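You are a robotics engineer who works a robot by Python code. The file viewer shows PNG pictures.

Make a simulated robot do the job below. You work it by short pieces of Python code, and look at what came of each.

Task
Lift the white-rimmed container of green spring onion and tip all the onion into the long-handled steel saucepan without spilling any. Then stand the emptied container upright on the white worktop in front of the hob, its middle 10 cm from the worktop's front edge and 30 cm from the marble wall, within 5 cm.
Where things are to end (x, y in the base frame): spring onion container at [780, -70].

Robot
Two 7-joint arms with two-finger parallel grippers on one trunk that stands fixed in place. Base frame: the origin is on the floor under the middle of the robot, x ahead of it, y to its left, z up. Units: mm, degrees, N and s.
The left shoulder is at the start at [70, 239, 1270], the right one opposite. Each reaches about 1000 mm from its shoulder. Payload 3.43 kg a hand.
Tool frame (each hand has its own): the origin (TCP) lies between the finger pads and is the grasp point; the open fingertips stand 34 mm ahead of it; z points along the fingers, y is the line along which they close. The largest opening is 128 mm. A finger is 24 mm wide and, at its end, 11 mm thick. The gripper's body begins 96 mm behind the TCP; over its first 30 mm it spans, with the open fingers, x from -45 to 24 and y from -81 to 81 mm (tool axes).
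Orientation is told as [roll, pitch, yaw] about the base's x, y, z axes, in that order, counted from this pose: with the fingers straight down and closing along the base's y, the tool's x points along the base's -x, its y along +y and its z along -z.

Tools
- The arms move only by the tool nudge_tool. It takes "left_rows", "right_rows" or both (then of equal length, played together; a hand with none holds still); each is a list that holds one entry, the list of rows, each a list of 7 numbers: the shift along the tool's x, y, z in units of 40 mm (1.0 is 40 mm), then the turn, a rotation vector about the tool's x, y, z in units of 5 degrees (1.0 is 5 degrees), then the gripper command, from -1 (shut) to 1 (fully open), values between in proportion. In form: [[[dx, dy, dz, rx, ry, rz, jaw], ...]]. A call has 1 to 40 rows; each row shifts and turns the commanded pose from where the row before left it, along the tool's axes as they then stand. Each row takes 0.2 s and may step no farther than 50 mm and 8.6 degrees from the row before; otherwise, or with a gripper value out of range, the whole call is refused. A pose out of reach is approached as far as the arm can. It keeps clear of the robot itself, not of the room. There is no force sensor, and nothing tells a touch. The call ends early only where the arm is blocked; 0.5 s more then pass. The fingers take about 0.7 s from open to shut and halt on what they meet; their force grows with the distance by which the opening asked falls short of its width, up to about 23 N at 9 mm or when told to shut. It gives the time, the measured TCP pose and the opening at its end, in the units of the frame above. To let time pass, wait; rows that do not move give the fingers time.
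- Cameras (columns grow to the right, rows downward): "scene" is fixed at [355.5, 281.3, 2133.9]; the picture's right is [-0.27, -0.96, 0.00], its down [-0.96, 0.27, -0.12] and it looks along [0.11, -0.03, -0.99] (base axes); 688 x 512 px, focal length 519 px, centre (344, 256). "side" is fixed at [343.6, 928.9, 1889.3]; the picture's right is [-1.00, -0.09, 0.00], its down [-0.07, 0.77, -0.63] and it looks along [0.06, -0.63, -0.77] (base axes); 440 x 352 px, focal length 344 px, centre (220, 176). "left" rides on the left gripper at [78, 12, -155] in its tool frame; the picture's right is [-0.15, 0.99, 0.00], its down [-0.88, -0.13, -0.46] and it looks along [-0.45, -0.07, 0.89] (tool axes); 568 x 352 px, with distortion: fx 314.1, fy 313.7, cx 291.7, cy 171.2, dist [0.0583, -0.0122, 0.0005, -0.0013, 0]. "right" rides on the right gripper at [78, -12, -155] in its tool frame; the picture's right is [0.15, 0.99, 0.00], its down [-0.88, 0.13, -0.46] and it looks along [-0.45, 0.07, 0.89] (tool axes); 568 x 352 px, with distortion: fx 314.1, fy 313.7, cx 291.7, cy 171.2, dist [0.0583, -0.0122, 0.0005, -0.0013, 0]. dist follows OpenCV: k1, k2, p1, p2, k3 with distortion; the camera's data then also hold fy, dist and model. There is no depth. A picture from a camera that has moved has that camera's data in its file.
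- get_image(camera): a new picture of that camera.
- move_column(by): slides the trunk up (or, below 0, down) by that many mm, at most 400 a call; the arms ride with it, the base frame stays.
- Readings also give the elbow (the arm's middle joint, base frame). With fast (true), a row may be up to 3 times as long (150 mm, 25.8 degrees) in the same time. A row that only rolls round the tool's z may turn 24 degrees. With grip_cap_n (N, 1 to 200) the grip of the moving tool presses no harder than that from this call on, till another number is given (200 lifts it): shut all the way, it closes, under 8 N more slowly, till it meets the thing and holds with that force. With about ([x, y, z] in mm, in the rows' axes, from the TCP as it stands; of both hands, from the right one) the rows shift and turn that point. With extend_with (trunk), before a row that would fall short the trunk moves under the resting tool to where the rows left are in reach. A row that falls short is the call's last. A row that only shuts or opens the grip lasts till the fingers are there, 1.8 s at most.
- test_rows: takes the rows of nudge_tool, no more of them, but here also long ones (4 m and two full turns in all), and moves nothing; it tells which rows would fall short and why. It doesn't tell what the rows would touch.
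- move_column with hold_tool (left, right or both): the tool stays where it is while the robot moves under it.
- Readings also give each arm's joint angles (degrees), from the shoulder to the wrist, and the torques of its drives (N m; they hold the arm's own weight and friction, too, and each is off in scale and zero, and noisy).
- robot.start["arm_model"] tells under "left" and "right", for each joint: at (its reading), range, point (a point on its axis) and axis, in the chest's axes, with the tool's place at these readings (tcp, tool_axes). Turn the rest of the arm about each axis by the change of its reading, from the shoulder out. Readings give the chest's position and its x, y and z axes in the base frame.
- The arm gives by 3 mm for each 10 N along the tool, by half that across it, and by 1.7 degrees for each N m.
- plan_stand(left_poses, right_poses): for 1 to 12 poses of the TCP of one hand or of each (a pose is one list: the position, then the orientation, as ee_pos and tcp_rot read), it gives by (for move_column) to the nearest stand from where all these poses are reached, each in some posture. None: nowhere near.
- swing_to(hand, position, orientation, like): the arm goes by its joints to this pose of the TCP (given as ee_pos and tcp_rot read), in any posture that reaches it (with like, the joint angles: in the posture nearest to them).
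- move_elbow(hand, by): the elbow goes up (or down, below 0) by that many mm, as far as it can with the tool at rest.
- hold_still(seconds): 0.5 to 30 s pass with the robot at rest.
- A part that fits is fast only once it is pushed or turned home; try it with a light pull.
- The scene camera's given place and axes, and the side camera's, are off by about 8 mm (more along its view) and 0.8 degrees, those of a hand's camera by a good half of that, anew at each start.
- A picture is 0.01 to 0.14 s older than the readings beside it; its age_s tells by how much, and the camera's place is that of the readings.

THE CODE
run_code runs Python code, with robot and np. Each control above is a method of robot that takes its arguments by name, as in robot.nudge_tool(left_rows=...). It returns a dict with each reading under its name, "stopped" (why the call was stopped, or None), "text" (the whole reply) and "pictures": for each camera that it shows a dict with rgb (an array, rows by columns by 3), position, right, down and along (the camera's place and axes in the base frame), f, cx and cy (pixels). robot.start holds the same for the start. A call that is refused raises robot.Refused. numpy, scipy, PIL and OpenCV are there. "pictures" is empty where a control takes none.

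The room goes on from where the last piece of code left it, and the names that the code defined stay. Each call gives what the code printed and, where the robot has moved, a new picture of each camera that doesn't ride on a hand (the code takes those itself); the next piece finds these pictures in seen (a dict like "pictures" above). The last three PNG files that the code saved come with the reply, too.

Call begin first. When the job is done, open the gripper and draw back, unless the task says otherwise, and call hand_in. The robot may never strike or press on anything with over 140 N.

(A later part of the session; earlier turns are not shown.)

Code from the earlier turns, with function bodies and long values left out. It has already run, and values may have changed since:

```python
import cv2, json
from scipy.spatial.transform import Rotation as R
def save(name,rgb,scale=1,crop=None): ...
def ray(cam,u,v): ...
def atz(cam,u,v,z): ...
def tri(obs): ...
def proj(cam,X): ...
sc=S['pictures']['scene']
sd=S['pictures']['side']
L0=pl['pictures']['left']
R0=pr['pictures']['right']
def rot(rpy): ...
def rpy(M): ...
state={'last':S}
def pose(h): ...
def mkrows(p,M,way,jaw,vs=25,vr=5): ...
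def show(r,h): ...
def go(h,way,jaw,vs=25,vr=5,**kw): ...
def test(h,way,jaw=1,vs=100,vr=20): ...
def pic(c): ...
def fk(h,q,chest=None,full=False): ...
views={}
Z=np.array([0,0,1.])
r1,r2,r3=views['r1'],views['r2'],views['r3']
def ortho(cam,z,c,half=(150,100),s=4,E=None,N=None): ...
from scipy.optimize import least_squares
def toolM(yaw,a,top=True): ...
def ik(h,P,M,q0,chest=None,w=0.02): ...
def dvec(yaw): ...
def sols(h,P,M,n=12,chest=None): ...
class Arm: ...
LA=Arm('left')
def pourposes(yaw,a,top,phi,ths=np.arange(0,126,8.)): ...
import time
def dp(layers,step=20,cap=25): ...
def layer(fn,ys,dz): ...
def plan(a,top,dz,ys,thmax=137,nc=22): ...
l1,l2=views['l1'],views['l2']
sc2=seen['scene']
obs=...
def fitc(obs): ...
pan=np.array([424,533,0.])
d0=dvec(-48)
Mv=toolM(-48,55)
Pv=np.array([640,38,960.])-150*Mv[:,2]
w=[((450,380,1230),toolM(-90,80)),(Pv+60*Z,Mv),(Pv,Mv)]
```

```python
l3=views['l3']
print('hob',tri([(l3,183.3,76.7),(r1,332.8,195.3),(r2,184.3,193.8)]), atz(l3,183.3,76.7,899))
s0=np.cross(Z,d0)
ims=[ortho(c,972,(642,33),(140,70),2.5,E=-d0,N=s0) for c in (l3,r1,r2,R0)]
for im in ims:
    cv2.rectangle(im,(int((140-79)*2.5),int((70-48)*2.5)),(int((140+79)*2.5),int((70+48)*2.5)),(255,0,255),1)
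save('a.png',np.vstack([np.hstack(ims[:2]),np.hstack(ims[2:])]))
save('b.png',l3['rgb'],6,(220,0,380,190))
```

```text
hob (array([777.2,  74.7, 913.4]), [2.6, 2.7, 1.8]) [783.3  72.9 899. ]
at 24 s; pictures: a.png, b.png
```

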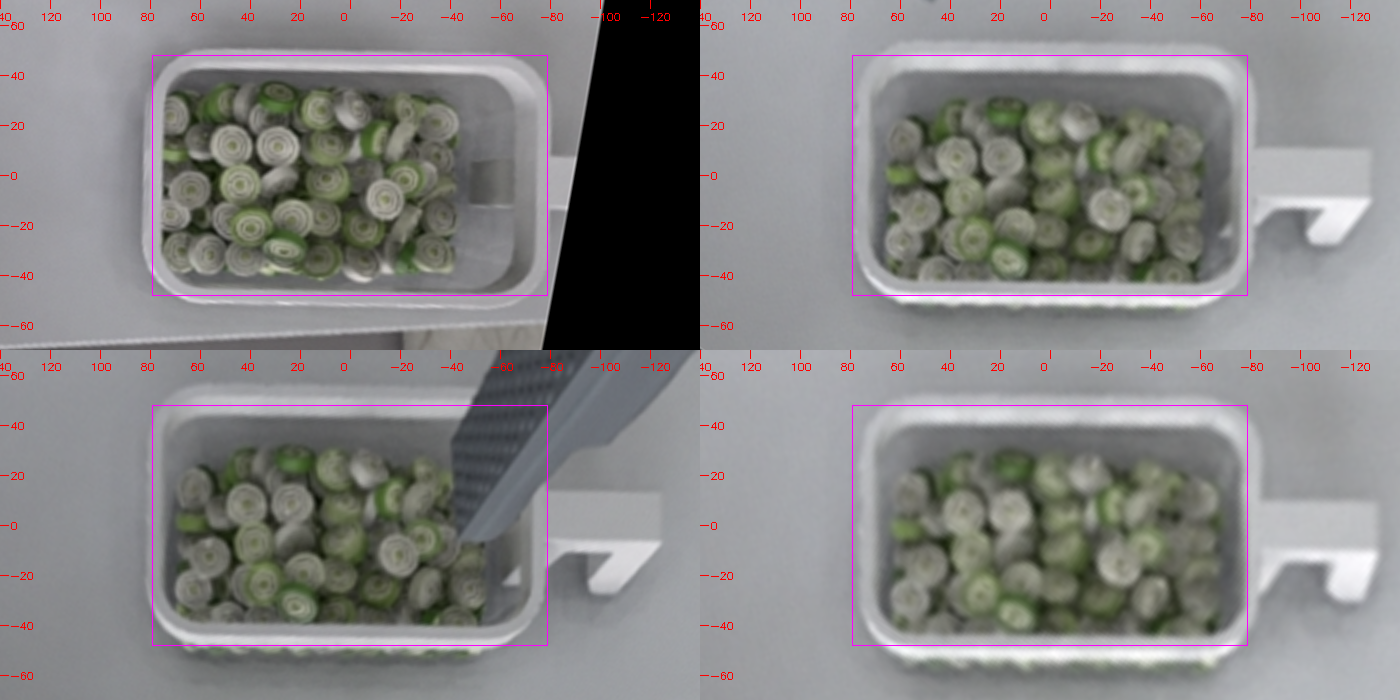

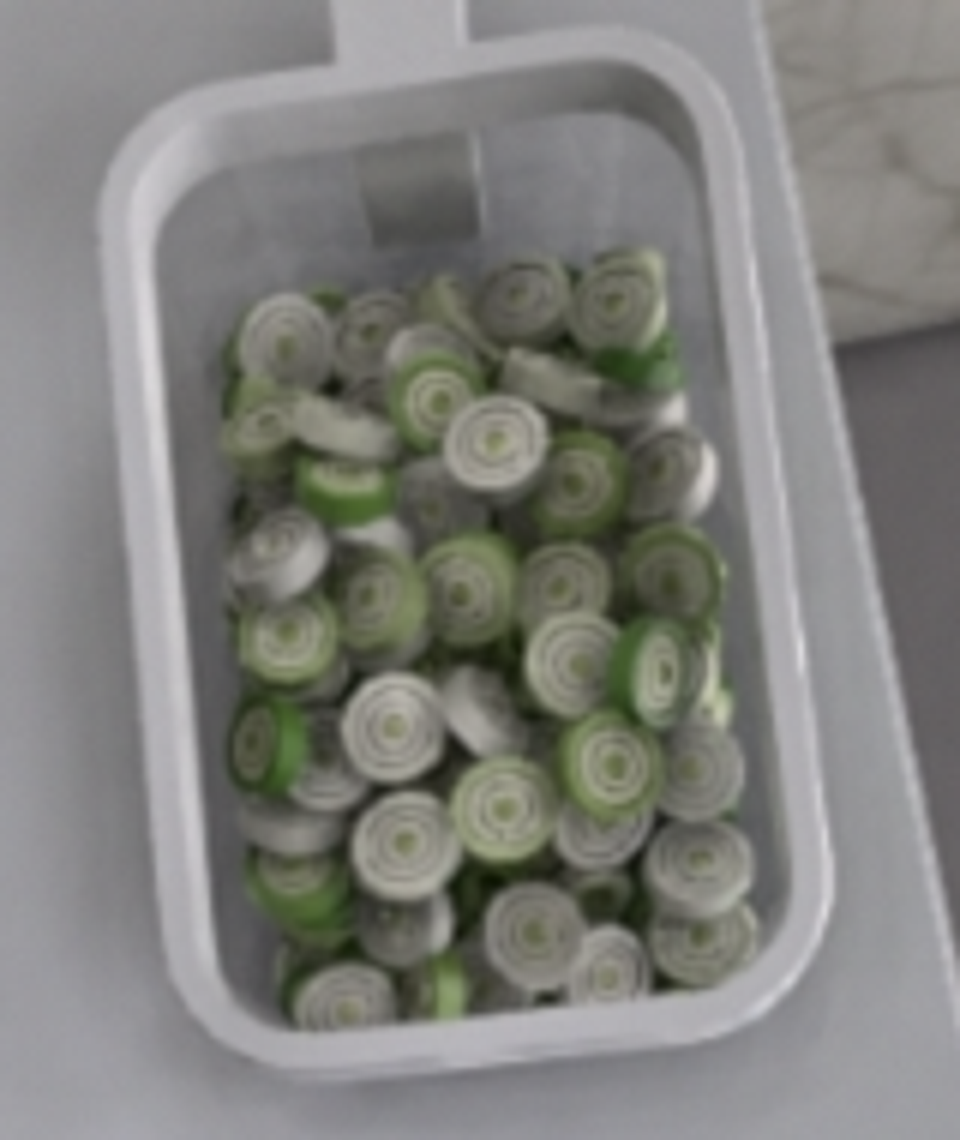

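```python
def fkz(Qs,dz=0):
    # batch FK from zero configuration
    Qs=np.atleast_2d(Qs);n=len(Qs);ax=LA.ax
    Rr=[R.from_rotvec(np.radians(Qs[:,i:i+1])*ax[i]) for i in range(7)]
    Rs=Rr[0]*Rr[1]*Rr[2];el=LA.sh+Rs.apply(LA.el-LA.sh)+dz*Z
    R4=Rs*Rr[3];W=el+R4.apply(LA.wr-LA.el)
    O=(R4*Rr[4]*Rr[5]*Rr[6]).as_matrix()@LA.O0
    return W+LA.L*O[:,:,2],O,el
def gripM(a): return toolM(0,a)   # tool axes in container frame (d,s,u)
TCPc=np.array([-4,0,-18.])        # TCP in container frame, origin = rim centre
LIP=np.array([76,0,0.])
def lipz(th): return np.interp(th,[0,20,35,50,75,95,150],[1130,1105,1075,1050,1035,1025,1025])
def optpour(a,dz,q0,ths,lam=20,cap=28):
    G=gripM(a);n=len(ths)
    def parts(x):
        Qs=x.reshape(n,7);P,O,el=fkz(Qs,dz);C=O@G.T
        lip=P+C@(LIP-TCPc);g=-C[:,2,:]
        th=np.degrees(np.arctan2(g[:,0],-g[:,2]));la=np.degrees(np.arcsin(g[:,1]))
        return Qs,lip,th,la,el,C
    def f(x):
        Qs,lip,th,la,el,C=parts(x)
        m=np.minimum(Qs-LA.rg[:,0],LA.rg[:,1]-Qs)
        lm=np.interp(ths,[30,60],[3,lam])
        return np.r_[((lip[:,:2]-pan[:2])*0.5).ravel(),(lip[:,2]-lipz(ths))*.5,(th-ths)*5,np.maximum(0,abs(la)-lm)*5,la*0.05,
            (np.maximum(0,cap-m)*0.8).ravel(),(np.diff(Qs,axis=0)*0.25).ravel(),(np.diff(Qs,2,axis=0)*0.3).ravel(),np.maximum(0,1120-el[:,2])*.2]
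    from scipy.sparse import lil_matrix
    x0=q0.ravel();f0=f(x0)
    s=least_squares(f,x0,max_nfev=40)
    return s.cost,parts(s.x)
ths=np.arange(24,141,9.66)
def init(a,dz,ys):
    lay=[layer(lambda y:pourposes(y,a,True,0,[th])[0],ys,dz) for th in ths]
    b,out=dp(lay,step=40);return np.array([o[0] for o in out])
def rep(c,parts):
    Qs,lip,th,la,el,C=parts;m=np.minimum(Qs-LA.rg[:,0],LA.rg[:,1]-Qs).min(1)
    print('cost',round(c),'minmargin',m.min().round(1))
    for i in range(0,len(Qs),2):
        print(round(th[i]),'lat',round(la[i]),'yaw',round(np.degrees(np.arctan2(-C[i,0,1],C[i,1,1]))),int(m[i]),Qs[i],el[i])
t0=time.time();sol={}
for a,dz,nm,ys in((25,0,'f',np.arange(-96,-35,12)),(25,150,'f',np.arange(-96,-35,12)),(25,150,'g',np.arange(-48,25,12)),(30,150,'r',np.arange(-252,-100,12))):
    c,p=optpour(a,dz,init(a,dz,ys),ths);sol[a,dz,nm]=p;print(a,dz,nm,time.time()-t0);rep(c,p)
```

```text
25 0 f 1.8816547393798828
cost 1383 minmargin -4.0
24 lat 3 yaw -84 26 [   3.2  101.8  -17.1   80.3  -35.6   88.5 -101.1] [  96.   660.7 1349.1]
43 lat 8 yaw -83 29 [ -3.8 105.1  -7.1  90.4 -52.3  85.2 -86.1] [ 108.8  654.1 1374.6]
63 lat 10 yaw -78 30 [-12.7 110.1   2.7 101.1 -66.1  84.6 -66.9] [ 133.7  641.3 1406.8]
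82 lat 8 yaw -74 28 [-22.9 116.7  11.6 111.5 -78.1  86.7 -47.3] [ 175.9  619.2 1439.5]
101 lat 4 yaw -72 20 [-35.3 126.1  18.9 119.1 -87.   91.8 -28.7] [ 245.3  579.3 1464.4]
120 lat 2 yaw -73 8 [-46.5 138.5  20.9 122.  -90.2  98.5 -14.2] [ 328.5  514.7 1473.2]
139 lat 2 yaw -75 -3 [-57.6 151.   19.3 120.3 -89.1 105.6  -4.3] [ 406.4  437.7 1447. ]
25 150 f 3.4318249225616455
cost 347 minmargin 13.2
24 lat 2 yaw -41 26 [110.   32.6 120.2 108.8 -93.9 -87.3   4.3] [ 399.7  494.1 1521.8]
43 lat 11 yaw -43 29 [104.6  20.4 117.1 104.9 -99.6 -79.6  20.7] [ 451.8  415.7 1503.8]
63 lat 19 yaw -31 32 [ 100.    11.1  114.6  100.1 -108.6  -77.    45.9] [ 479.9  351.2 1478.1]
82 lat 20 yaw -17 28 [  95.8    5.4  113.2   92.6 -119.   -78.8   71.2] [ 492.   309.7 1449.3]
101 lat 20 yaw -12 26 [  89.9    3.   112.7   78.6 -131.9  -86.5   89.1] [ 495.4  292.  1405.7]
120 lat 18 yaw -20 19 [  79.5   -3.4  104.8   67.  -139.9  -93.4   92.8] [ 490.   245.3 1332.5]
140 lat 20 yaw -31 13 [  64.9   -9.8   88.1   59.  -142.5  -98.2   86.8] [ 457.1  198.5 1239. ]
25 150 g 4.810884237289429
cost 347 minmargin 13.2
24 lat 2 yaw -41 26 [110.   32.6 120.2 108.8 -93.9 -87.3   4.3] [ 399.7  494.1 1521.8]
43 lat 11 yaw -43 29 [104.6  20.4 117.1 104.9 -99.6 -79.6  20.7] [ 451.8  415.7 1503.8]
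63 lat 19 yaw -31 32 [ 100.    11.1  114.6  100.1 -108.6  -77.    45.9] [ 479.9  351.2 1478.1]
82 lat 20 yaw -17 28 [  95.8    5.4  113.2   92.6 -119.   -78.8   71.2] [ 492.   309.7 1449.3]
101 lat 20 yaw -12 26 [  89.9    3.   112.7   78.6 -131.9  -86.5   89.1] [ 495.4  292.  1405.7]
120 lat 18 yaw -20 19 [  79.5   -3.4  104.8   67.  -139.9  -93.4   92.8] [ 490.   245.3 1332.5]
140 lat 20 yaw -31 13 [  64.9   -9.8   88.1   59.  -142.5  -98.2   86.8] [ 457.1  198.5 1239. ]
30 150 r 7.782266855239868
cost 249 minmargin 16.5
24 lat -1 yaw 140 16 [ 101.3   53.2 -125.9   97.1   95.2  -98.5    0.6] [ 345.6  566.4 1454.8]
43 lat -10 yaw 144 24 [  95.1   66.4 -112.1   96.2   98.2  -90.4   -9.5] [ 268.7  619.9 1424.7]
63 lat -19 yaw 132 27 [ 73.6  76.  -84.2  95.3 102.9 -87.1 -29.5] [ 200.   647.2 1384.3]
82 lat -20 yaw 116 29 [ 44.3  79.6 -52.8  91.5 111.7 -85.3 -53.2] [ 155.3  656.1 1359.3]
101 lat -20 yaw 111 28 [ 14.4  77.9 -22.4  81.8 124.4 -86.4 -70.4] [ 123.9  655.7 1328. ]
121 lat -20 yaw 115 26 [ -8.9  70.    5.   73.9 134.5 -88.  -76.9] [  79.2  643.  1272.1]
140 lat -18 yaw 124 26 [-18.8  54.5  26.1  72.  137.7 -88.  -78.5] [  20.6  596.4 1185.1]
at 24 s; pictures: none, as the robot has not moved
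```

```python
def cpose(a,lip,yaw,th,lat=0):
    C=(R.from_euler('z',yaw,degrees=True)*R.from_euler('y',th,degrees=True)).as_matrix()
    return np.array(lip)-C@(LIP-TCPc),C@gripM(a)
TCPc=np.array([0,0,-12.])
def lipz(th): return np.interp(th,[0,15,35,50,75,95,120,150],[1150,1135,1085,1055,1038,1030,1030,1045])
lip0=np.array([642,33,974.])+76*dvec(-48.3)
def plan2(a,dz,thlist,ys):
    lay=[];names=[]
    for z in (0,60,130):
        lay.append(layer(lambda y:cpose(a,lip0+z*Z,y,0),[-48.3],dz));names.append('g%d'%z)
    for s in np.linspace(0.1,1,10):
        lay.append(layer(lambda y:cpose(a,(lip0+160*Z)*(1-s)+s*(pan+1135*Z),y,15*s),np.arange(-96,-35,6),dz));names.append('c%.1f'%s)
    for th in thlist:
        lay.append(layer(lambda y:cpose(a,pan+lipz(th)*Z,y,th),ys,dz));names.append('t%d'%th)
    return dp(lay,step=24),names
thl=[22,30,38,46,54,60,66,70,73,76,78,80,82,84,86,89,92,96,102,110,118,126,134,142,150]
for dz in (60,170):
    (b,out),names=plan2(14,dz,thl,np.arange(-228,-35,12));print('dz',dz,b)
    for nm,(q,m,y) in list(zip(names,out))[::2]+[(names[-1],out[-1])]:print(nm,y,int(m),q,fkz(q,dz)[2][0])
```

```text
dz 60 1097.6866596997952
g0 -48.3 27 [  74.    36.2 -119.8  104.8  128.1   34.4  128.6] [ 413.   469.7 1213.6]
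g130 -48.3 19 [  94.4   37.2 -127.8  117.6  143.8   37.   126.1] [ 426.4  478.  1336.8]
c0.2 -54 19 [  94.2   60.8 -119.4  124.   142.1   12.   118.4] [ 304.   599.3 1330.2]
c0.4 -54 17 [  94.    79.9 -116.   126.2  146.7   -5.8  108.6] [ 174.   656.  1322.3]
c0.6 -54 17 [  96.9   96.2 -114.   122.   146.7  -26.8  104.7] [  54.7  668.6 1314.1]
c0.8 -48 20 [  97.2  110.3 -109.1  117.4  143.3  -40.9  106. ] [ -47.8  652.  1303.6]
c1.0 -42 21 [  98.3  119.2 -104.6  107.8  142.2  -54.7  104.5] [-109.   628.8 1294.9]
t30 -48 24 [ 70.3 112.7 -85.7 107.1 139.5 -53.5 104.6] [ -57.4  647.2 1377.3]
t46 -60 28 [ 29.  110.3 -52.2 105.2 135.4 -54.5 102. ] [  26.4  650.1 1448.1]
t60 -84 40 [  5.4 105.7 -21.6 103.1 119.1 -68.4  97.5] [  89.6  655.1 1435.9]
t70 -108 37 [-11.6 108.4  -4.2 106.8 109.8 -70.1  85.4] [ 127.9  646.7 1452.8]
t76 -132 32 [-15.3 107.7   2.  111.5 101.4 -71.1  70.3] [ 135.4  647.2 1447.2]
t80 -156 28 [-13.8 102.7   5.4 115.7  94.4 -74.5  51.7] [ 124.   656.6 1416. ]
t84 -180 24 [ -1.7  88.8   4.9 119.1  86.7 -86.4  29.1] [ 101.6  667.8 1322.4]
t89 -204 23 [-17.9  80.   27.8 120.3  86.1 -90.1   2. ] [  78.5  663.9 1263.7]
t96 -216 22 [-20.   71.6  36.2 119.7  87.4 -92.2 -15.5] [  54.   651.9 1210.1]
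t110 -216 24 [-29.7  61.7  50.1 119.6  91.  -85.4 -25.4] [  -2.4  628.4 1161.4]
t126 -216 27 [-34.   51.7  56.5 116.7  99.2 -77.3 -38.9] [ -52.4  592.5 1116.7]
t142 -216 32 [-33.4  43.2  57.9 111.4 110.3 -72.8 -53.4] [ -78.   552.7 1074.7]
t150 -216 29 [-36.6  41.7  56.5 108.  120.  -67.6 -63.2] [ -96.2  545.  1076.5]
dz 170 849.4700779357487
g0 -48.3 37 [ 17.9  24.3 -42.6  88.9  73.5 -15.1 134.6] [ 214.9  395.3 1066.3]
g130 -48.3 12 [ 17.1  21.4 -29.5 107.2  49.8 -36.3 159.4] [ 215.3  380.6 1060.6]
c0.2 -54 28 [  9.3  26.1  -8.3 115.3  71.  -55.5 143.3] [ 163.9  423.6 1062.8]
c0.4 -66 36 [  7.1  37.8   2.4 107.3  97.5 -69.5 124.2] [ 143.2  502.8 1107.9]
c0.6 -66 38 [ -3.3  46.2  15.2 104.1 108.2 -76.1 116. ] [  84.   554.6 1147.6]
c0.8 -66 31 [-14.2  53.7  27.   95.2 117.2 -83.7 105.3] [  38.   593.3 1197.6]
c1.0 -66 22 [-24.4  61.2  35.3  80.5 124.1 -92.1  92.1] [  15.2  624.  1255.3]
t30 -72 29 [-29.4  70.7  29.4  84.7 119.5 -85.4  90.4] [  32.   649.1 1315.2]
t46 -84 35 [-30.9  84.7  17.   89.5 116.4 -76.   86.2] [  80.8  666.9 1397.7]
t60 -108 25 [-40.2 104.6  10.1  94.9 117.9 -62.5  71.7] [ 167.3  652.5 1505.4]
t70 -132 26 [-39.7 112.7   5.3 103.3 108.4 -54.   62.3] [ 201.8  633.3 1548. ]
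t76 -156 27 [-38.4 112.2   5.6 109.9  96.8 -52.1  50.3] [ 197.   634.9 1548.3]
t80 -180 29 [-34.7 111.5   2.  114.2  91.1 -48.4  31.7] [ 185.9  637.7 1550.4]
t84 -204 27 [-28.8 110.8  -5.1 116.4  91.2 -42.8   6.9] [ 169.7  640.9 1554.5]
t89 -204 25 [-21.3 110.3 -14.7 118.2  89.1 -36.    6.5] [ 149.8  644.1 1558.9]
t96 -204 23 [-11.8 110.  -27.7 120.1  86.  -26.    5.9] [ 124.7  647.1 1563. ]
t110 -204 22 [  1.9 110.3 -50.1 121.4  80.6  -5.1   3.6] [  85.9  650.  1564.6]
t126 -204 25 [  8.1 108.7 -67.7 118.8  74.9  20.1   1.3] [  66.2  654.9 1548.8]
t142 -204 31 [  7.1 103.9 -77.2 112.7  71.2  45.   -1.1] [  67.5  662.9 1511.7]
t150 -204 35 [  3.  100.3 -77.6 108.5  70.2  57.   -2.1] [  73.8  666.7 1484.4]
at 24 s; pictures: none, as the robot has not moved
```

```python
thl=[22,30,38,46,54,60,66,70,73,76,78,80,82,84,86,89,92,96,102,110,118,126,134,142,150]
for a,dz in ((14,60),(14,170),(25,170)):
    (b,out),names=plan2(a,dz,thl,np.arange(-84,133,12));print('a',a,'dz',dz,b)
    for nm,(q,m,y) in list(zip(names,out))[::2]+[(names[-1],out[-1])]:print(nm,y,int(m),q,fkz(q,dz)[2][0])
```

```text
a 14 dz 60 834.5577978998665
g0 -48.3 27 [  74.    36.2 -119.8  104.8  -52.   -34.4  -51.4] [ 413.   469.7 1213.6]
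g130 -48.3 26 [  89.7   39.8 -120.9  117.6  -31.9  -33.8  -61.9] [ 416.3  492.  1310.3]
c0.2 -54 19 [  94.2   60.8 -119.4  124.   -37.9  -12.   -61.6] [ 304.   599.3 1330.2]
c0.4 -54 17 [  94.    79.9 -116.   126.2  -33.3    5.8  -71.4] [ 174.   656.  1322.3]
c0.6 -54 21 [  96.9   96.2 -114.   122.   -33.3   26.8  -75.3] [  54.7  668.6 1314.1]
c0.8 -48 26 [  97.2  110.3 -109.1  117.4  -36.7   40.9  -74. ] [ -47.8  652.  1303.6]
c1.0 -36 25 [  89.9  121.5 -101.6  113.1  -35.2   44.8  -75.2] [-127.3  621.4 1322.9]
t30 -36 27 [ 74.1 117.9 -89.2 116.3 -49.1  43.  -59.7] [ -95.4  633.5 1376.6]
t46 -36 24 [ 53.7 113.8 -71.  119.1 -64.7  45.5 -40.1] [ -40.9  643.9 1423.5]
t60 -36 23 [ 26.  113.1 -45.4 120.  -71.9  50.5 -26.2] [  25.7  642.7 1470.9]
t70 -36 24 [  2.9 117.7 -26.9 119.4 -71.7  51.9 -20. ] [  88.9  625.7 1516.4]
t76 -36 25 [ -4.5 116.6 -17.4 118.5 -74.5  59.2 -14.9] [ 114.6  626.8 1509.4]
t80 -12 25 [-11.8 120.6 -12.8 118.2 -71.   58.8   9.7] [ 143.8  612.  1529.8]
t84 12 26 [-16.8 120.5  -7.9 115.1 -65.8  62.2  30.9] [ 161.8  610.8 1524.4]
t89 36 26 [-20.7 120.6  -5.8 109.5 -56.8  63.8  47. ] [ 175.7  609.8 1519.2]
t96 60 26 [-22.3 120.5  -8.5 102.8 -43.8  63.4  57.4] [ 179.9  611.1 1514.1]
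t110 84 27 [-22.5 119.2 -17.9  93.6 -20.5  64.4  56.2] [ 174.6  618.2 1502.5]
t126 108 36 [ -4.  110.5 -37.7  92.3  -5.7  62.6  59.5] [ 104.2  647.7 1458.4]
t142 108 37 [ -0.2 100.8 -40.8  80.9   0.4  77.4  54.4] [  94.2  664.3 1388.2]
t150 108 30 [  1.2  95.6 -41.3  75.1   2.8  84.7  53.5] [  93.3  667.9 1350.1]
a 14 dz 170 754.4859792089053
g0 -48.3 46 [  24.1   29.2  -54.9   88.9 -117.2    6.3  -26.8] [ 244.7  424.8 1093.6]
g130 -48.3 33 [  17.1   21.4  -29.5  107.2 -130.2   36.3  -20.6] [ 215.3  380.6 1060.6]
c0.2 -54 28 [  10.3   30.5  -12.7  115.3 -108.    50.3  -34.5] [ 167.   450.6 1078.1]
c0.4 -54 25 [ -0.1  31.1   9.1 118.1 -96.7  65.6 -44. ] [ 101.1  465.2 1075.1]
c0.6 -54 29 [-10.3  39.1  23.6 114.8 -82.8  70.8 -52.8] [  40.8  519.6 1114.7]
c0.8 -48 32 [-21.   40.2  40.8 111.1 -77.1  77.2 -57.7] [ -19.8  532.3 1137.7]
c1.0 -36 31 [-27.1  36.6  57.6 107.5 -78.8  83.4 -57.5] [ -64.2  517.1 1139.7]
t30 -36 30 [-29.8  42.5  53.4 112.1 -89.   84.2 -48.7] [ -61.8  548.3 1170.9]
t46 -36 28 [-33.6  52.8  45.7 115.9 -97.5  83.5 -36.7] [ -44.8  594.7 1226.1]
t60 -36 26 [ -34.8   65.4   37.2  117.8 -101.4   84.3  -24.1] [  -1.1  637.1 1292.6]
t70 -36 26 [ -38.3   78.8   30.4  117.5 -100.1   80.9  -14.6] [  50.   662.9 1369.5]
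t76 -12 25 [-38.3  87.8  23.8 118.8 -98.6  78.1  16.6] [  90.8  668.  1418.4]
t80 0 27 [-34.6  97.5  13.2 116.7 -92.1  71.3  29.8] [ 131.3  663.2 1473.1]
t84 24 29 [-36.5 107.1   7.5 113.  -81.   62.1  49.5] [ 172.8  647.6 1524.6]
t89 48 26 [-39.5 107.7   9.3 107.6 -71.   61.1  64.3] [ 180.2  645.9 1523.1]
t96 72 26 [-39.2 103.4  10.  101.7 -62.   61.5  76.6] [ 160.6  654.8 1500.4]
t110 96 35 [-30.2  86.8  11.8  94.3 -58.3  69.6  87.6] [  88.1  667.5 1408.1]
t126 108 36 [-28.3  71.5  21.2  86.5 -55.   78.1  88.1] [  37.   649.5 1315. ]
t142 108 25 [-17.2  66.1  13.7  71.9 -44.8  89.4  77.8] [  50.2  634.2 1270.9]
t150 108 21 [-12.   66.1   5.2  63.7 -36.3  93.9  71.3] [  65.5  632.2 1265.2]
a 25 dz 170 761.5301260223899
g0 -48.3 33 [  17.6   21.4  -36.9   93.8 -131.    32.6  -23.8] [ 216.7  377.6 1060.1]
g130 -48.3 26 [  21.1   20.6  -29.8  109.8 -137.4   51.8  -11.5] [ 242.1  374.7 1069.9]
c0.2 -54 26 [  15.1   29.9  -13.7  118.  -117.2   63.7  -23.9] [ 197.8  446.4 1085.4]
c0.4 -54 22 [   5.    31.     8.   121.2 -106.3   77.3  -34.3] [ 133.4  464.2 1078.7]
c0.6 -54 25 [ -5.4  39.5  22.8 118.6 -93.   80.6 -42.9] [  68.8  522.  1115.6]
c0.8 -48 28 [-16.4  41.1  40.7 115.2 -87.5  86.1 -48.6] [   5.9  537.  1135.9]
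c1.0 -36 27 [-27.1  40.4  56.7 111.6 -86.6  87.4 -49.9] [ -55.6  537.7 1156.3]
t30 -36 24 [-28.3  46.7  50.8 115.2 -96.1  90.2 -41.1] [ -43.   568.6 1186.9]
t46 -36 26 [ -35.5   61.    41.4  117.5 -100.9   85.6  -28.3] [ -20.2  624.7 1271.5]
t60 -36 26 [ -32.5   74.6   28.6  117.7 -102.3   86.9  -16.4] [  40.5  656.7 1340.9]
t70 -36 27 [-36.   93.   17.9 116.2 -96.6  77.7  -7.4] [ 113.4  666.7 1447.1]
t76 -12 26 [-39.4 107.2  10.6 113.5 -85.2  67.9  17. ] [ 178.1  646.9 1521.1]
t80 12 24 [-41.3 116.7   4.2 108.9 -69.7  59.   31.6] [ 222.   621.2 1563.6]
t84 36 22 [-43.  116.8   4.1 103.8 -57.9  58.4  44.4] [ 226.4  620.6 1559.9]
t89 60 23 [-42.5 116.3   0.3  99.  -44.   55.7  53.5] [ 221.4  623.5 1557.1]
t96 84 28 [-37.3 106.9  -0.8  95.7 -39.3  56.6  67.5] [ 170.3  649.5 1517.9]
t110 96 23 [-42.3  94.3  10.4  86.7 -33.7  66.3  68.3] [ 118.7  666.1 1445.9]
t126 120 24 [-41.3  68.   28.6  88.3 -42.2  67.7  85. ] [  -5.6  642.5 1310.6]
t142 120 35 [-29.6  62.2  20.5  75.5 -31.8  80.   74.9] [   2.1  623.5 1258.9]
t150 120 28 [-23.5  59.2  16.7  68.5 -27.9  86.9  71.7] [  13.7  612.1 1232.8]
at 24 s; pictures: none, as the robot has not moved
```

```python
r=robot.move_column(by=140);state['last']=r;show(r,'left');print(r['chest position'])
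A=20
Pg,Mg=cpose(A,lip0,-48.3,0);print(Pg,rpy(Mg))
Ppre=Pg-60*dvec(-48.3)+230*Z
Q,m,E=LA.all(Ppre,Mg,140)
for q,mm,e in zip(Q,m,E):
    if q[1]<90 and q[4]<0 and q[2]<0 and mm>15:print(q,int(mm),e)
```

```text
t 25.7 stopped None left [585.0, 102.7, 1219.7] [0.1, 34.7, 132.1] w 127.9 q [-57.8, 142.9, 48.6, 124.4, -108.2, 31.5, 48.4] el [380.8, 477.8, 1576.9]
[4.6, -0.3, 1407.7]
[642.  33. 962.] [ -0.   70.  131.7]
[  24.1   27.3  -23.   126.9 -132.5   61.1   -1. ] 17 [ 254.7  424.3 1068.6]
[  26.    30.8  -27.   126.9 -133.2   57.5    2.8] 17 [ 260.1  446.2 1084.6]
[  28.3   34.3  -31.3  126.9 -134.2   54.     6.9] 17 [ 266.2  466.5 1102.3]
[  31.    37.5  -36.   126.9 -135.5   50.6   11.2] 17 [ 272.8  485.1 1121.6]
[  34.1   40.6  -41.1  126.9 -137.3   47.3   15.8] 17 [ 280.   501.9 1142.3]
[  37.8   43.4  -46.6  126.9 -139.5   44.1   20.9] 17 [ 287.7  516.7 1164.3]
[  42.    46.   -52.7  126.9 -142.3   41.    26.4] 17 [ 295.7  529.4 1187.5]
[  46.8   48.2  -59.3  126.9 -145.7   38.2   32.5] 17 [ 304.2  540.  1211.6]
[  83.2   51.3 -106.3  126.9   -1.4  -29.2  -96.2] 17 [ 358.6  554.  1365.6]
[  89.    49.9 -113.9  126.9   -8.7  -29.6  -86.4] 17 [ 367.6  548.  1391. ]
[  94.4   48.1 -121.   126.9  -15.5  -30.6  -77. ] 17 [ 376.5  539.6 1415.8]
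[  99.1   45.9 -127.5  126.9  -21.8  -32.2  -68.2] 17 [ 385.1  529.  1439.8]
at 26 s; pictures: scene, side
```

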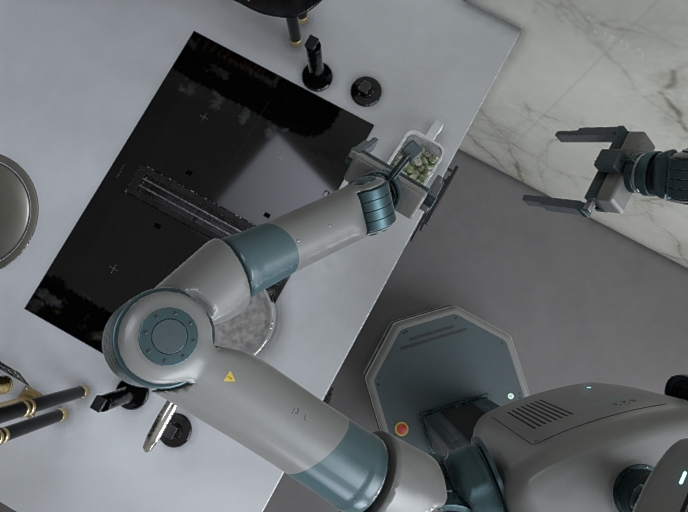

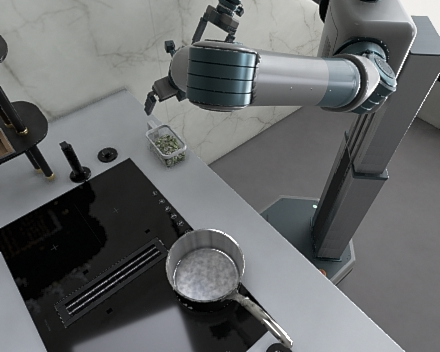

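```python
q0=np.array(state['last']['left_joint angles']);qt=np.array([37.8,43.4,-46.6,126.9,-139.5,44.1,20.9])
P,O,el=fkz(np.linspace(q0,qt,9),140)
print(np.c_[P,el])
assert P[:,2].min()>1130
try:
    r=robot.swing_to(hand='left',position=[float(v) for v in Ppre],orientation=[float(v) for v in rpy(Mg)],like=[float(v) for v in qt]);state['last']=r;show(r,'left')
except robot.Refused as e: print('refused',e)
```

```text
[[ 580.1  102.7 1223.3  382.4  478.3 1580.9]
 [ 613.9  245.8 1259.6  297.6  552.7 1594.4]
 [ 608.4  363.9 1274.9  212.9  611.1 1569.8]
 [ 586.2  439.2 1259.4  144.4  650.1 1510.6]
 [ 569.7  460.8 1220.5  105.6  667.1 1427.3]
 [ 571.3  425.9 1177.1  103.9  661.2 1335.1]
 [ 588.3  340.7 1151.1  139.4  632.7 1251.1]
 [ 605.3  218.5 1156.3  205.   583.4 1190.6]
 [ 602.    77.5 1192.3  287.8  516.5 1164.1]]
refused it found no way there; nothing moved
at 26 s; pictures: scene, side
```

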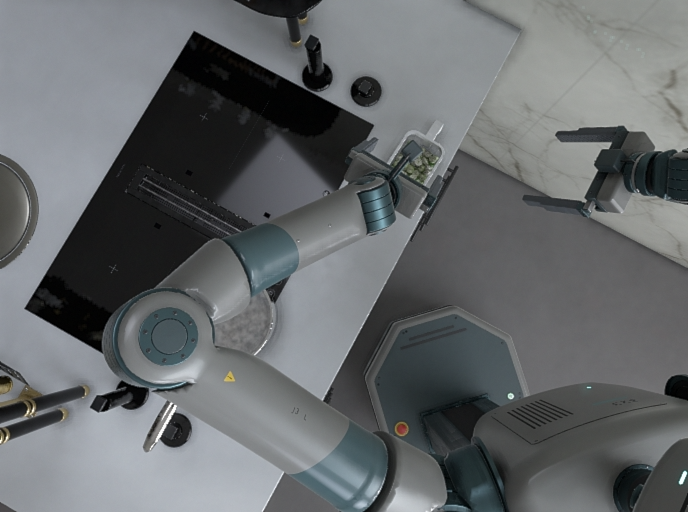

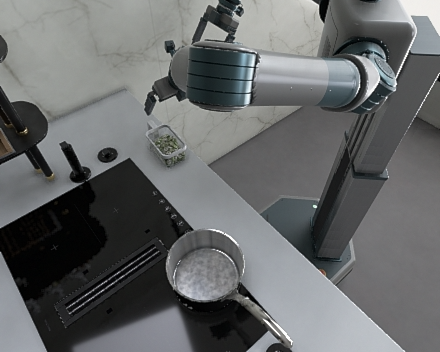

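```python
def swing(h,P,M,q):
    try:
        r=robot.swing_to(hand=h,position=[float(v) for v in P],orientation=[float(v) for v in rpy(M)],like=[float(v) for v in q]);state['last']=r;show(r,h);return True
    except robot.Refused as e: print('refused',e);return False
qm=(q0+qt)/2
P,O,el=fkz(qm,140)
if swing('left',P[0],O[0],qm):
    swing('left',Ppre,Mg,qt)
```

```text
t 29.9 stopped None left [570.0, 459.0, 1219.1] [-8.2, 49.3, 157.5] w 127.9 q [-5.8, 81.8, 5.5, 126.3, -120.3, 49.5, 24.2] el [95.0, 665.2, 1355.9]
t 33.9 stopped None left [601.4, 77.9, 1192.2] [0.4, 70.1, 132.1] w 127.9 q [45.5, 48.1, -57.9, 127.9, -145.9, 39.0, 32.2] el [300.1, 541.2, 1206.5]
at 34 s; pictures: scene, side
```

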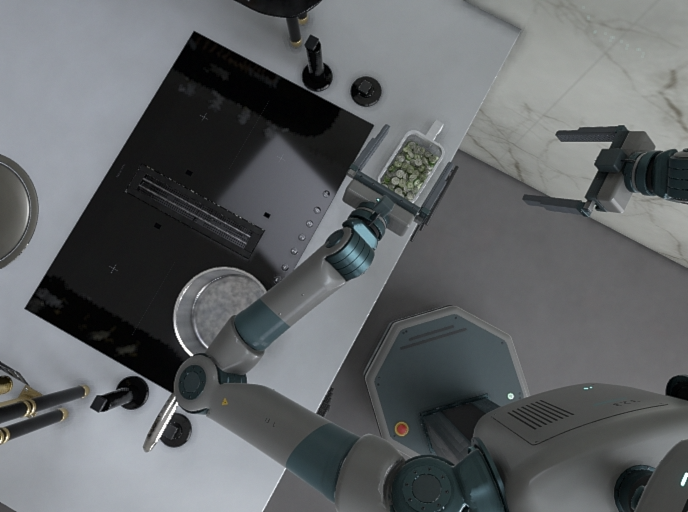

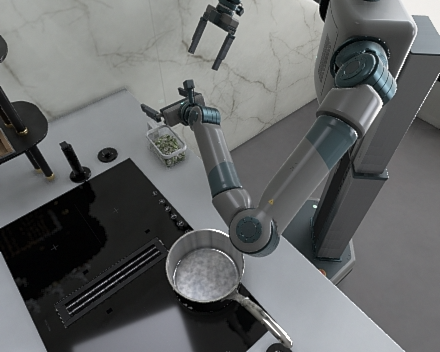

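```python
def carry():
    w=[cpose(A,lip0+70*Z,-48.3,0),cpose(A,lip0+160*Z,-48.3,0)]
    for s in (0.33,0.66,1): w.append(cpose(A,(lip0+160*Z)*(1-s)+s*(pan+1140*Z),-48.3+10*s,14*s))
    return w
def pourway(seq): return [cpose(A,pan+lipz(th)*Z,y,th) for th,y in seq]
seq=[(30,-38),(45,-38),(60,-38),(72,-38),(76,-15),(80,10),(84,35),(89,60),(96,80),(110,95),(125,100),(140,100),(152,100)]
w=[(Pg-130*Mg[:,2],Mg),(Pg,Mg)]+carry()+pourway(seq)
test('left',w,vs=200,vr=30)
seq2=[(30,-38),(45,-38),(60,-38),(75,-42),(90,-50),(100,-60),(110,-68),(120,-72),(130,-75),(140,-75)]
test('left',[(Pg-130*Mg[:,2],Mg),(Pg,Mg)]+carry()+pourway(seq2),vs=200,vr=30)
r=go('left',[(Pg-100*dvec(-48.3)+130*Z,Mg)],1)
```

```text
23 every row is in reach
20 every row is in reach
t 35.5 stopped None left [574.7, 107.8, 1090.2] [-0.6, 69.8, 131.1] w 127.9 q [27.6, 49.2, -51.8, 123.5, -148.7, 28.8, 21.2] el [226.6, 548.1, 1156.2]
at 36 s; pictures: scene, side
```

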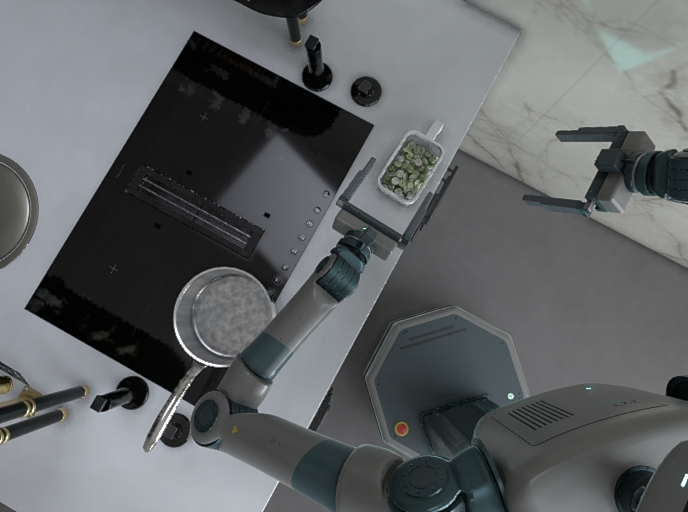

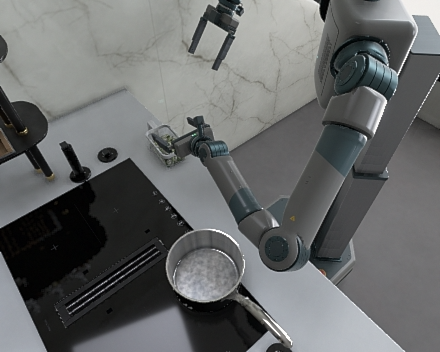

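```python
def segd(p,a,b):
    t=np.clip((p-a)@(b-a)/((b-a)@(b-a)),0,1);return np.linalg.norm(p-a-t*(b-a))
an=np.radians(np.arange(0,360,6))
OB=np.vstack([np.c_[424+106*np.cos(an),533+106*np.sin(an),np.full(len(an),1011)],
   np.linspace([346,604,1015],[290,655,1060],10),np.linspace([290,655,1060],[212,727,1090],12),np.linspace([322,800,900],[322,800,1075],10)])
def armclear():
    s=state['last'];P,M=pose('left');el=np.array(s['left_elbow']);W=P-236*M[:,2]
    return round(min(segd(o,el,W) for o in OB)),round(min(segd(o,W,P-100*M[:,2]) for o in OB))
for P,M in carry()[1:]+pourway(seq2):
    r=go('left',[(P+40*Z,M)],1,vs=25,vr=4)
    c=armclear();print('   clear',c)
    if r['stopped'] or min(c)<100:break
```

```text
t 37.3 stopped None left [643.6, 33.7, 1166.4] [0.7, 69.9, 132.5] w 127.9 q [41.8, 37.1, -53.0, 118.6, -143.9, 41.4, 22.2] el [324.8, 474.6, 1152.6]
   clear (142, 334)
t 39.9 stopped None left [550.3, 214.1, 1167.8] [-0.4, 65.5, 134.3] w 127.9 q [31.0, 68.5, -47.4, 132.6, -134.3, 28.5, 22.9] el [182.3, 630.0, 1269.0]
   clear (206, 249)
t 43.1 stopped None left [457.8, 394.2, 1177.8] [0.5, 60.9, 139.0] w 127.9 q [-2.5, 112.0, -40.4, 131.0, -110.9, -17.6, 7.8] el [101.0, 644.5, 1542.9]
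   clear (264, 216)
t 45.4 stopped None left [362.7, 580.1, 1186.9] [-0.3, 56.2, 141.2] w 127.9 q [-7.8, 125.5, -65.6, 111.4, -129.1, -53.6, 22.6] el [115.7, 605.4, 1629.4]
   clear (230, 182)
t 46.9 stopped None left [369.2, 578.6, 1165.4] [0.2, 39.9, 142.2] w 127.9 q [-16.3, 132.1, -57.9, 115.5, -128.5, -39.9, 26.7] el [163.1, 577.9, 1661.9]
   clear (265, 188)
t 48.1 stopped None left [374.9, 569.8, 1149.9] [-0.1, 25.0, 142.1] w 127.9 q [-25.8, 140.0, -50.4, 118.8, -127.1, -29.3, 31.5] el [226.2, 533.2, 1683.7]
   clear (298, 197)
t 49.4 stopped None left [385.7, 564.3, 1148.9] [0.1, 9.7, 141.8] w 127.9 q [-30.7, 146.9, -41.7, 119.5, -150.3, -18.8, 62.2] el [267.8, 493.0, 1695.3]
   clear (335, 220)
t 50.4 stopped None left [387.0, 563.0, 1146.8] [-0.3, 7.1, 140.9] w 127.9 q [-30.5, 146.7, -39.4, 119.7, -163.4, -16.5, 75.3] el [267.6, 488.6, 1694.8]
   clear (338, 222)
t 50.9 stopped None left [387.6, 563.8, 1145.6] [-0.3, 7.1, 140.9] w 127.9 q [-30.6, 146.6, -39.3, 119.6, -163.3, -16.5, 75.2] el [268.3, 494.5, 1690.1]
   clear (336, 221)
t 51.1 stopped None left [387.7, 564.0, 1145.4] [-0.3, 7.1, 140.9] w 127.9 q [-30.6, 146.6, -39.3, 119.6, -163.3, -16.5, 75.2] el [268.3, 494.5, 1690.1]
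   clear (336, 221)
t 51.5 stopped None left [387.6, 563.8, 1145.4] [-0.3, 7.1, 140.9] w 127.9 q [-30.6, 146.6, -39.3, 119.6, -163.3, -16.5, 75.2] el [268.3, 494.5, 1690.1]
   clear (336, 221)
t 51.8 stopped None left [387.5, 563.6, 1145.4] [-0.3, 7.1, 140.9] w 127.9 q [-30.6, 146.6, -39.3, 119.6, -163.3, -16.4, 75.2] el [268.3, 494.5, 1690.1]
   clear (336, 221)
t 52.1 stopped None left [387.6, 563.6, 1145.5] [-0.3, 7.1, 140.9] w 127.9 q [-30.6, 146.6, -39.3, 119.6, -163.3, -16.4, 75.2] el [268.3, 494.5, 1690.1]
   clear (336, 221)
t 52.7 stopped None left [386.8, 562.6, 1146.0] [-0.3, 7.1, 140.9] w 127.9 q [-30.7, 146.5, -39.2, 119.7, -163.3, -16.3, 75.1] el [268.3, 494.5, 1690.1]
   clear (337, 221)
at 53 s; pictures: scene, side
```

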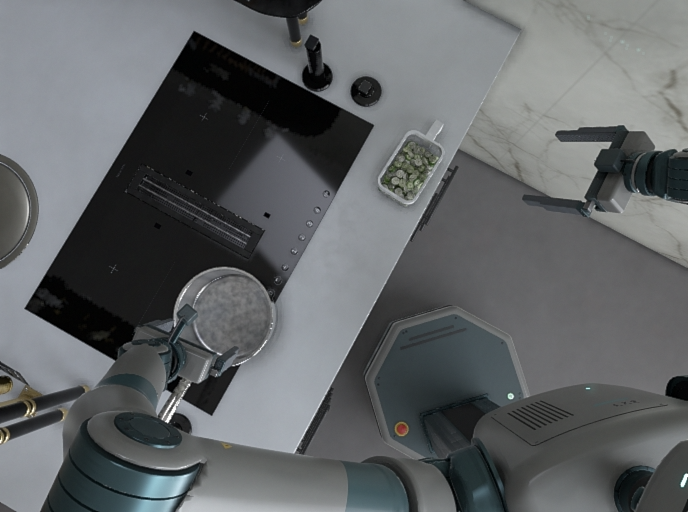

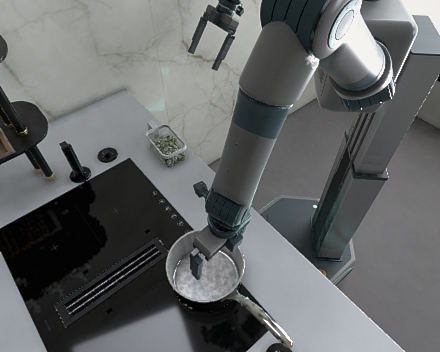

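```python
print(r['text'])
def go(h,way,jaw,vs=25,vr=5,**kw):
    p,M=pose(h); rows=mkrows(p,M,way,jaw,vs,vr)
    for i in range(0,len(rows),40):
        r=robot.nudge_tool(**{h+'_rows':[rows[i:i+40]]},**kw); state['last']=r
        if r['stopped']: print(r['text']);break
    p,M=pose(h);ep=np.linalg.norm(p-way[-1][0]);er=np.degrees(R.from_matrix(M.T@way[-1][1]).magnitude())
    r['bad']=bool(r['stopped']) or ep>8 or er>3
    if r['bad']:print('SHORT',round(ep),round(er,1),r['text'][:200])
    show(r,h); return r
def elbow(by):
    r=robot.move_elbow(hand='left',by=float(by));state['last']=r;show(r,'left');return r
P,M=pourway([(45,-38)])[0]
r=go('left',[(P+60*Z,M)],1)
r=elbow(-120);print(r['text'][:300])
r=elbow(-120)
```

```text
t: 52.7
left_ee_pos: [386.8, 562.6, 1146.0]
left_tcp_rot: [-0.3, 7.1, 140.9]
left_gripper_width: 127.9
left_joint angles: [-30.7, 146.5, -39.2, 119.7, -163.3, -16.3, 75.1]
left_joint torques: [15.71, 15.39, 1.55, -2.33, 0.1, -0.05, -0.1]
left_elbow: [268.3, 494.5, 1690.1]
left hand out of reach, approached as far as the arm can: row 1 (row 1: joint 2, 5 at its end (1 is at the shoulder); short by 5.0 mm and 4.0 degrees)
right_ee_pos: [501.6, -169.3, 1219.0]
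right_tcp_rot: [0.0, -35.4, 45.0]
right_gripper_width: 128.0
right_joint angles: [89.9, 59.9, -89.3, 140.5, -112.3, 62.3, -138.8]
right_joint torques: [16.15, 0.63, 8.98, -0.91, -0.43, -0.59, 0.02]
right_elbow: [313.5, -592.1, 1408.4]
left joints allow a turn about the tool's z of: [240.0, -100.0]
trunk travel left (down, up): [-890.0, 50.0]
chest position: [4.1, 0.2, 1409.3]
chest axes: [[1.0, 0.0, -0.003], [0.0, 1.0, -0.0003], [0.003, 0.0003, 1.0]]
t 54.0 stopped None left [374.6, 570.6, 1169.1] [0.1, 24.9, 141.6] w 127.9 q [-15.4, 136.5, -49.5, 118.8, -151.1, -23.8, 53.8] el [165.9, 552.2, 1689.3]
t 55.1 stopped None left [376.4, 571.0, 1167.7] [0.0, 24.7, 141.6] w 127.9 q [-12.3, 134.7, -49.1, 118.7, -160.2, -22.4, 62.3] el [150.8, 560.5, 1682.8]
t: 55.1
left_ee_pos: [376.4, 571.0, 1167.7]
left_tcp_rot: [0.0, 24.7, 141.6]
left_gripper_width: 127.9
left_joint angles: [-12.3, 134.7, -49.1, 118.7, -160.2, -22.4, 62.3]
left_joint torques: [9.95, 21.81, 4.67, -2.13, 0.23, -0.18, -0.1]
left_elbow: [150.8, 560.5, 1682.8]
left hand out of reach, app
t 55.6 stopped None left [375.3, 572.6, 1169.0] [0.0, 24.7, 141.6] w 127.9 q [-12.3, 134.7, -49.1, 118.7, -160.1, -22.4, 62.2] el [150.9, 560.5, 1683.6]
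at 56 s; pictures: scene, side
```

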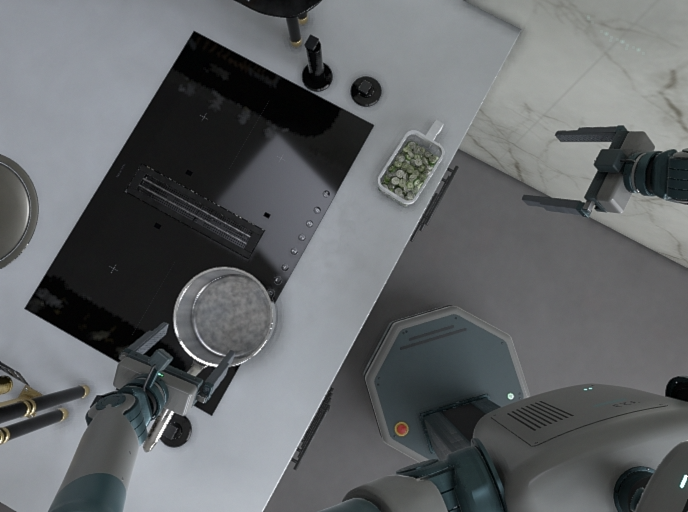

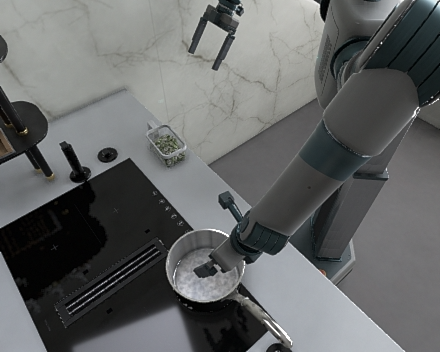

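```python
Pn,Mn=cpose(A,pan+1200*Z,-60,40)
Q,m,E=LA.all(Pn,Mn,140)
k=np.where((Q[:,5]>0)&(Q[:,4]<0)&(m>20))[0]
for i in k[::2]:print(Q[i],int(m[i]),E[i])
i=k[np.argmin(np.abs(E[k,2]-1430)+np.abs(Q[k,0]))];qt=Q[i]
q0=np.array(state['last']['left_joint angles'])
P,O,el=fkz(np.linspace(q0,qt,7),140);print(qt);print(np.c_[P,el])
```

```text
[ 132.2  106.  -114.3  104.5  -70.8   92.4  -55.2] 22 [  12.2  659.5 1339.3]
[106.  104.1 -96.1 104.5 -65.8  84.4 -58.4] 30 [   0.3  662.9 1385.8]
[ 77.6 104.6 -75.7 104.5 -60.1  76.6 -62.4] 38 [  -4.6  662.  1433.7]
[ 53.9 107.3 -60.1 104.5 -53.7  69.4 -67.4] 39 [  -2.1  656.9 1481.4]
[ 36.5 111.3 -50.7 104.5 -46.2  62.7 -73.5] 35 [   7.5  647.8 1527.7]
[ 23.4 116.  -45.9 104.5 -37.5  56.9 -81. ] 31 [  23.9  634.9 1571. ]
[ 13.1 120.9 -44.  104.5 -27.3  52.2 -90. ] 26 [  46.8  618.6 1610. ]
[   4.3  126.   -43.8  104.5  -15.7   49.1 -100.4] 21 [  75.4  599.5 1643.6]
[ 77.6 104.6 -75.7 104.5 -60.1  76.6 -62.4]
[[ 371.9  570.9 1169.8  150.6  561.3 1681.9]
 [ 417.7  660.4 1210.4   76.7  585.9 1663.2]
 [ 415.3  734.1 1231.8   18.7  607.6 1624.9]
 [ 394.2  764.4 1222.3  -18.8  626.1 1574.6]
 [ 382.6  741.1 1200.9  -33.9  641.4 1520.6]
 [ 386.8  674.5 1199.6  -27.8  653.4 1471.2]
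 [ 391.   590.1 1239.6   -4.6  662.  1433.7]]
at 56 s; pictures: none, as the robot has not moved
```

```python
r=go('left',[(np.array([430,430,1250.]),toolM(-40,55))],1)
Pn,Mn=np.array([480,380,1260.]),toolM(-75,45)
Q,m,E=LA.all(Pn,Mn,140)
k=np.where((Q[:,5]>0)&(Q[:,4]<0)&(m>15))[0]
q0=np.array(state['last']['left_joint angles'])
for i in k[::2]:
    P,O,el=fkz(np.linspace(q0,Q[i],15),140);print(Q[i],int(m[i]),E[i],'ymax',P[:,1].max().round(),'zmin',P[:,2].min().round())
```

```text
t 57.8 stopped None left [430.0, 427.6, 1250.3] [-0.2, 35.1, 140.1] w 127.9 q [-7.2, 141.7, -35.3, 133.2, -143.1, -16.1, 59.0] el [134.4, 521.2, 1729.3]
[-28.   95.9  26.3 114.3 -48.   58.8 -60.3] 29 [ 122.5  664.1 1446.9] ymax 436.0 zmin 1214.0
[-15.1 103.    6.9 114.3 -39.5  52.5 -68.3] 29 [ 126.7  655.9 1497.6] ymax 469.0 zmin 1218.0
[-13.8 110.4  -1.1 114.3 -29.1  47.3 -78.2] 29 [ 136.6  641.1 1546. ] ymax 482.0 zmin 1216.0
[-15.1 117.8  -6.7 114.3 -16.8  43.7 -90. ] 29 [ 151.7  620.1 1590.5] ymax 493.0 zmin 1213.0
[ -17.3  125.1  -11.5  114.3   -3.    42.1 -103.3] 21 [ 171.6  593.6 1629.9] ymax 504.0 zmin 1210.0
[ 20.8  61.2   7.4 114.3 -71.8  94.8 -39.5] 20 [ 171.6  616.8 1231.2] ymax 492.0 zmin 1239.0
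[ 19.4  68.6   2.  114.3 -67.9  86.2 -42.6] 28 [ 151.7  638.6 1273.4] ymax 496.0 zmin 1234.0
[ 20.2  76.   -5.5 114.3 -63.3  77.8 -46.4] 29 [ 136.6  654.3 1320.1] ymax 502.0 zmin 1231.0
[ 29.8  83.2 -21.7 114.3 -58.   69.8 -51.1] 29 [ 126.7  663.4 1369.9] ymax 524.0 zmin 1227.0
[ 118.2   86.9 -116.6  114.3  -51.7   62.3  -56.9] 29 [ 122.5  665.6 1421.2] ymax 611.0 zmin 1178.0
at 58 s; pictures: scene, side
```

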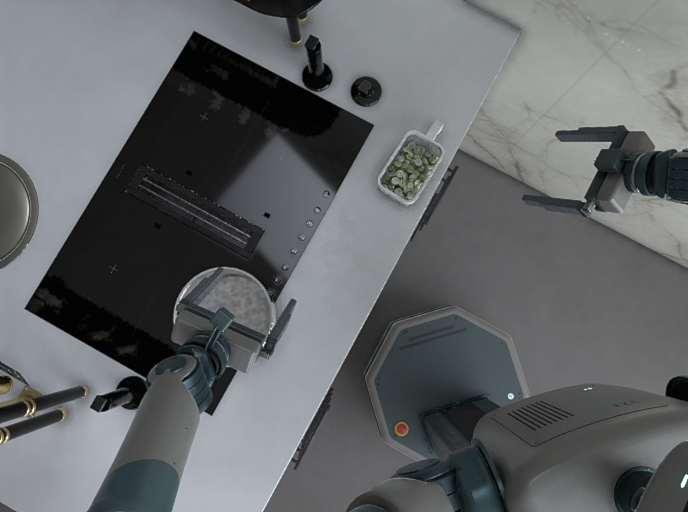

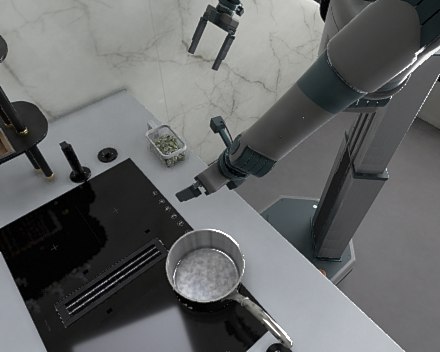

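```python
swing('left',Pn,Mn,[19.4,68.6,2,114.3,-67.9,86.2,-42.6])
r=go('left',[cpose(A,lip0+200*Z+np.array([-100,100,0]),-70,5)],1,vs=25,vr=4);print(armclear())
r=go('left',[cpose(A,lip0+170*Z,-48.3,0)],1,vs=25,vr=4);print(armclear())
def carry():
    w=[]
    for s,y in ((0.0,-62),(0.25,-72),(0.5,-75),(0.75,-72),(1,-65)): w.append(cpose(A,(lip0+165*Z)*(1-s)+s*(pan+1140*Z),y,14*s))
    return w
for P,M in carry():
    r=go('left',[(P+30*Z,M)],1,vs=25,vr=4)
    c=armclear();print('   clear',c)
    if r['bad'] or min(c)<100:break
```

```text
t 61.7 stopped None left [480.4, 381.1, 1261.0] [0.2, 45.2, 105.4] w 127.9 q [18.2, 69.8, 2.5, 115.1, -67.0, 85.0, -42.6] el [147.5, 642.1, 1280.9]
t 65.1 stopped None left [565.6, 147.9, 1166.7] [0.1, 64.6, 110.0] w 127.9 q [23.8, 40.1, -18.3, 118.4, -94.0, 64.2, -31.7] el [232.3, 506.4, 1116.0]
(136, 271)
t 67.0 stopped None left [642.0, 32.3, 1133.6] [0.3, 70.2, 131.5] w 127.9 q [22.4, 19.1, -25.3, 116.1, -136.0, 55.8, -10.2] el [254.4, 366.0, 1041.9]
(135, 310)
t 68.2 stopped None left [657.0, 42.4, 1154.4] [0.2, 69.9, 118.9] w 127.9 q [30.7, 24.8, -27.1, 108.2, -112.7, 55.9, -24.4] el [295.0, 405.9, 1086.2]
   clear (106, 312)
t 70.1 stopped None left [602.4, 188.5, 1164.6] [-0.7, 66.6, 106.9] w 127.9 q [26.7, 41.3, -17.3, 107.5, -83.7, 66.1, -44.4] el [244.1, 512.9, 1131.4]
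   clear (141, 255)
t 72.7 stopped None left [538.4, 328.6, 1163.3] [0.6, 63.2, 105.5] w 127.9 q [13.7, 54.8, -3.1, 105.2, -67.8, 74.3, -58.0] el [161.0, 586.8, 1175.4]
   clear (165, 202)
t 74.6 stopped None left [466.0, 467.5, 1174.7] [-0.3, 59.3, 107.9] w 127.9 q [-9.1, 63.5, 21.5, 100.0, -59.1, 82.6, -68.6] el [69.5, 629.5, 1228.8]
   clear (186, 231)
t 77.3 stopped None left [392.5, 604.3, 1175.6] [0.0, 56.2, 114.7] w 127.9 q [-23.7, 61.5, 45.5, 88.0, -61.0, 97.3, -75.6] el [15.7, 626.8, 1231.5]
   clear (187, 185)
at 77 s; pictures: scene, side
```

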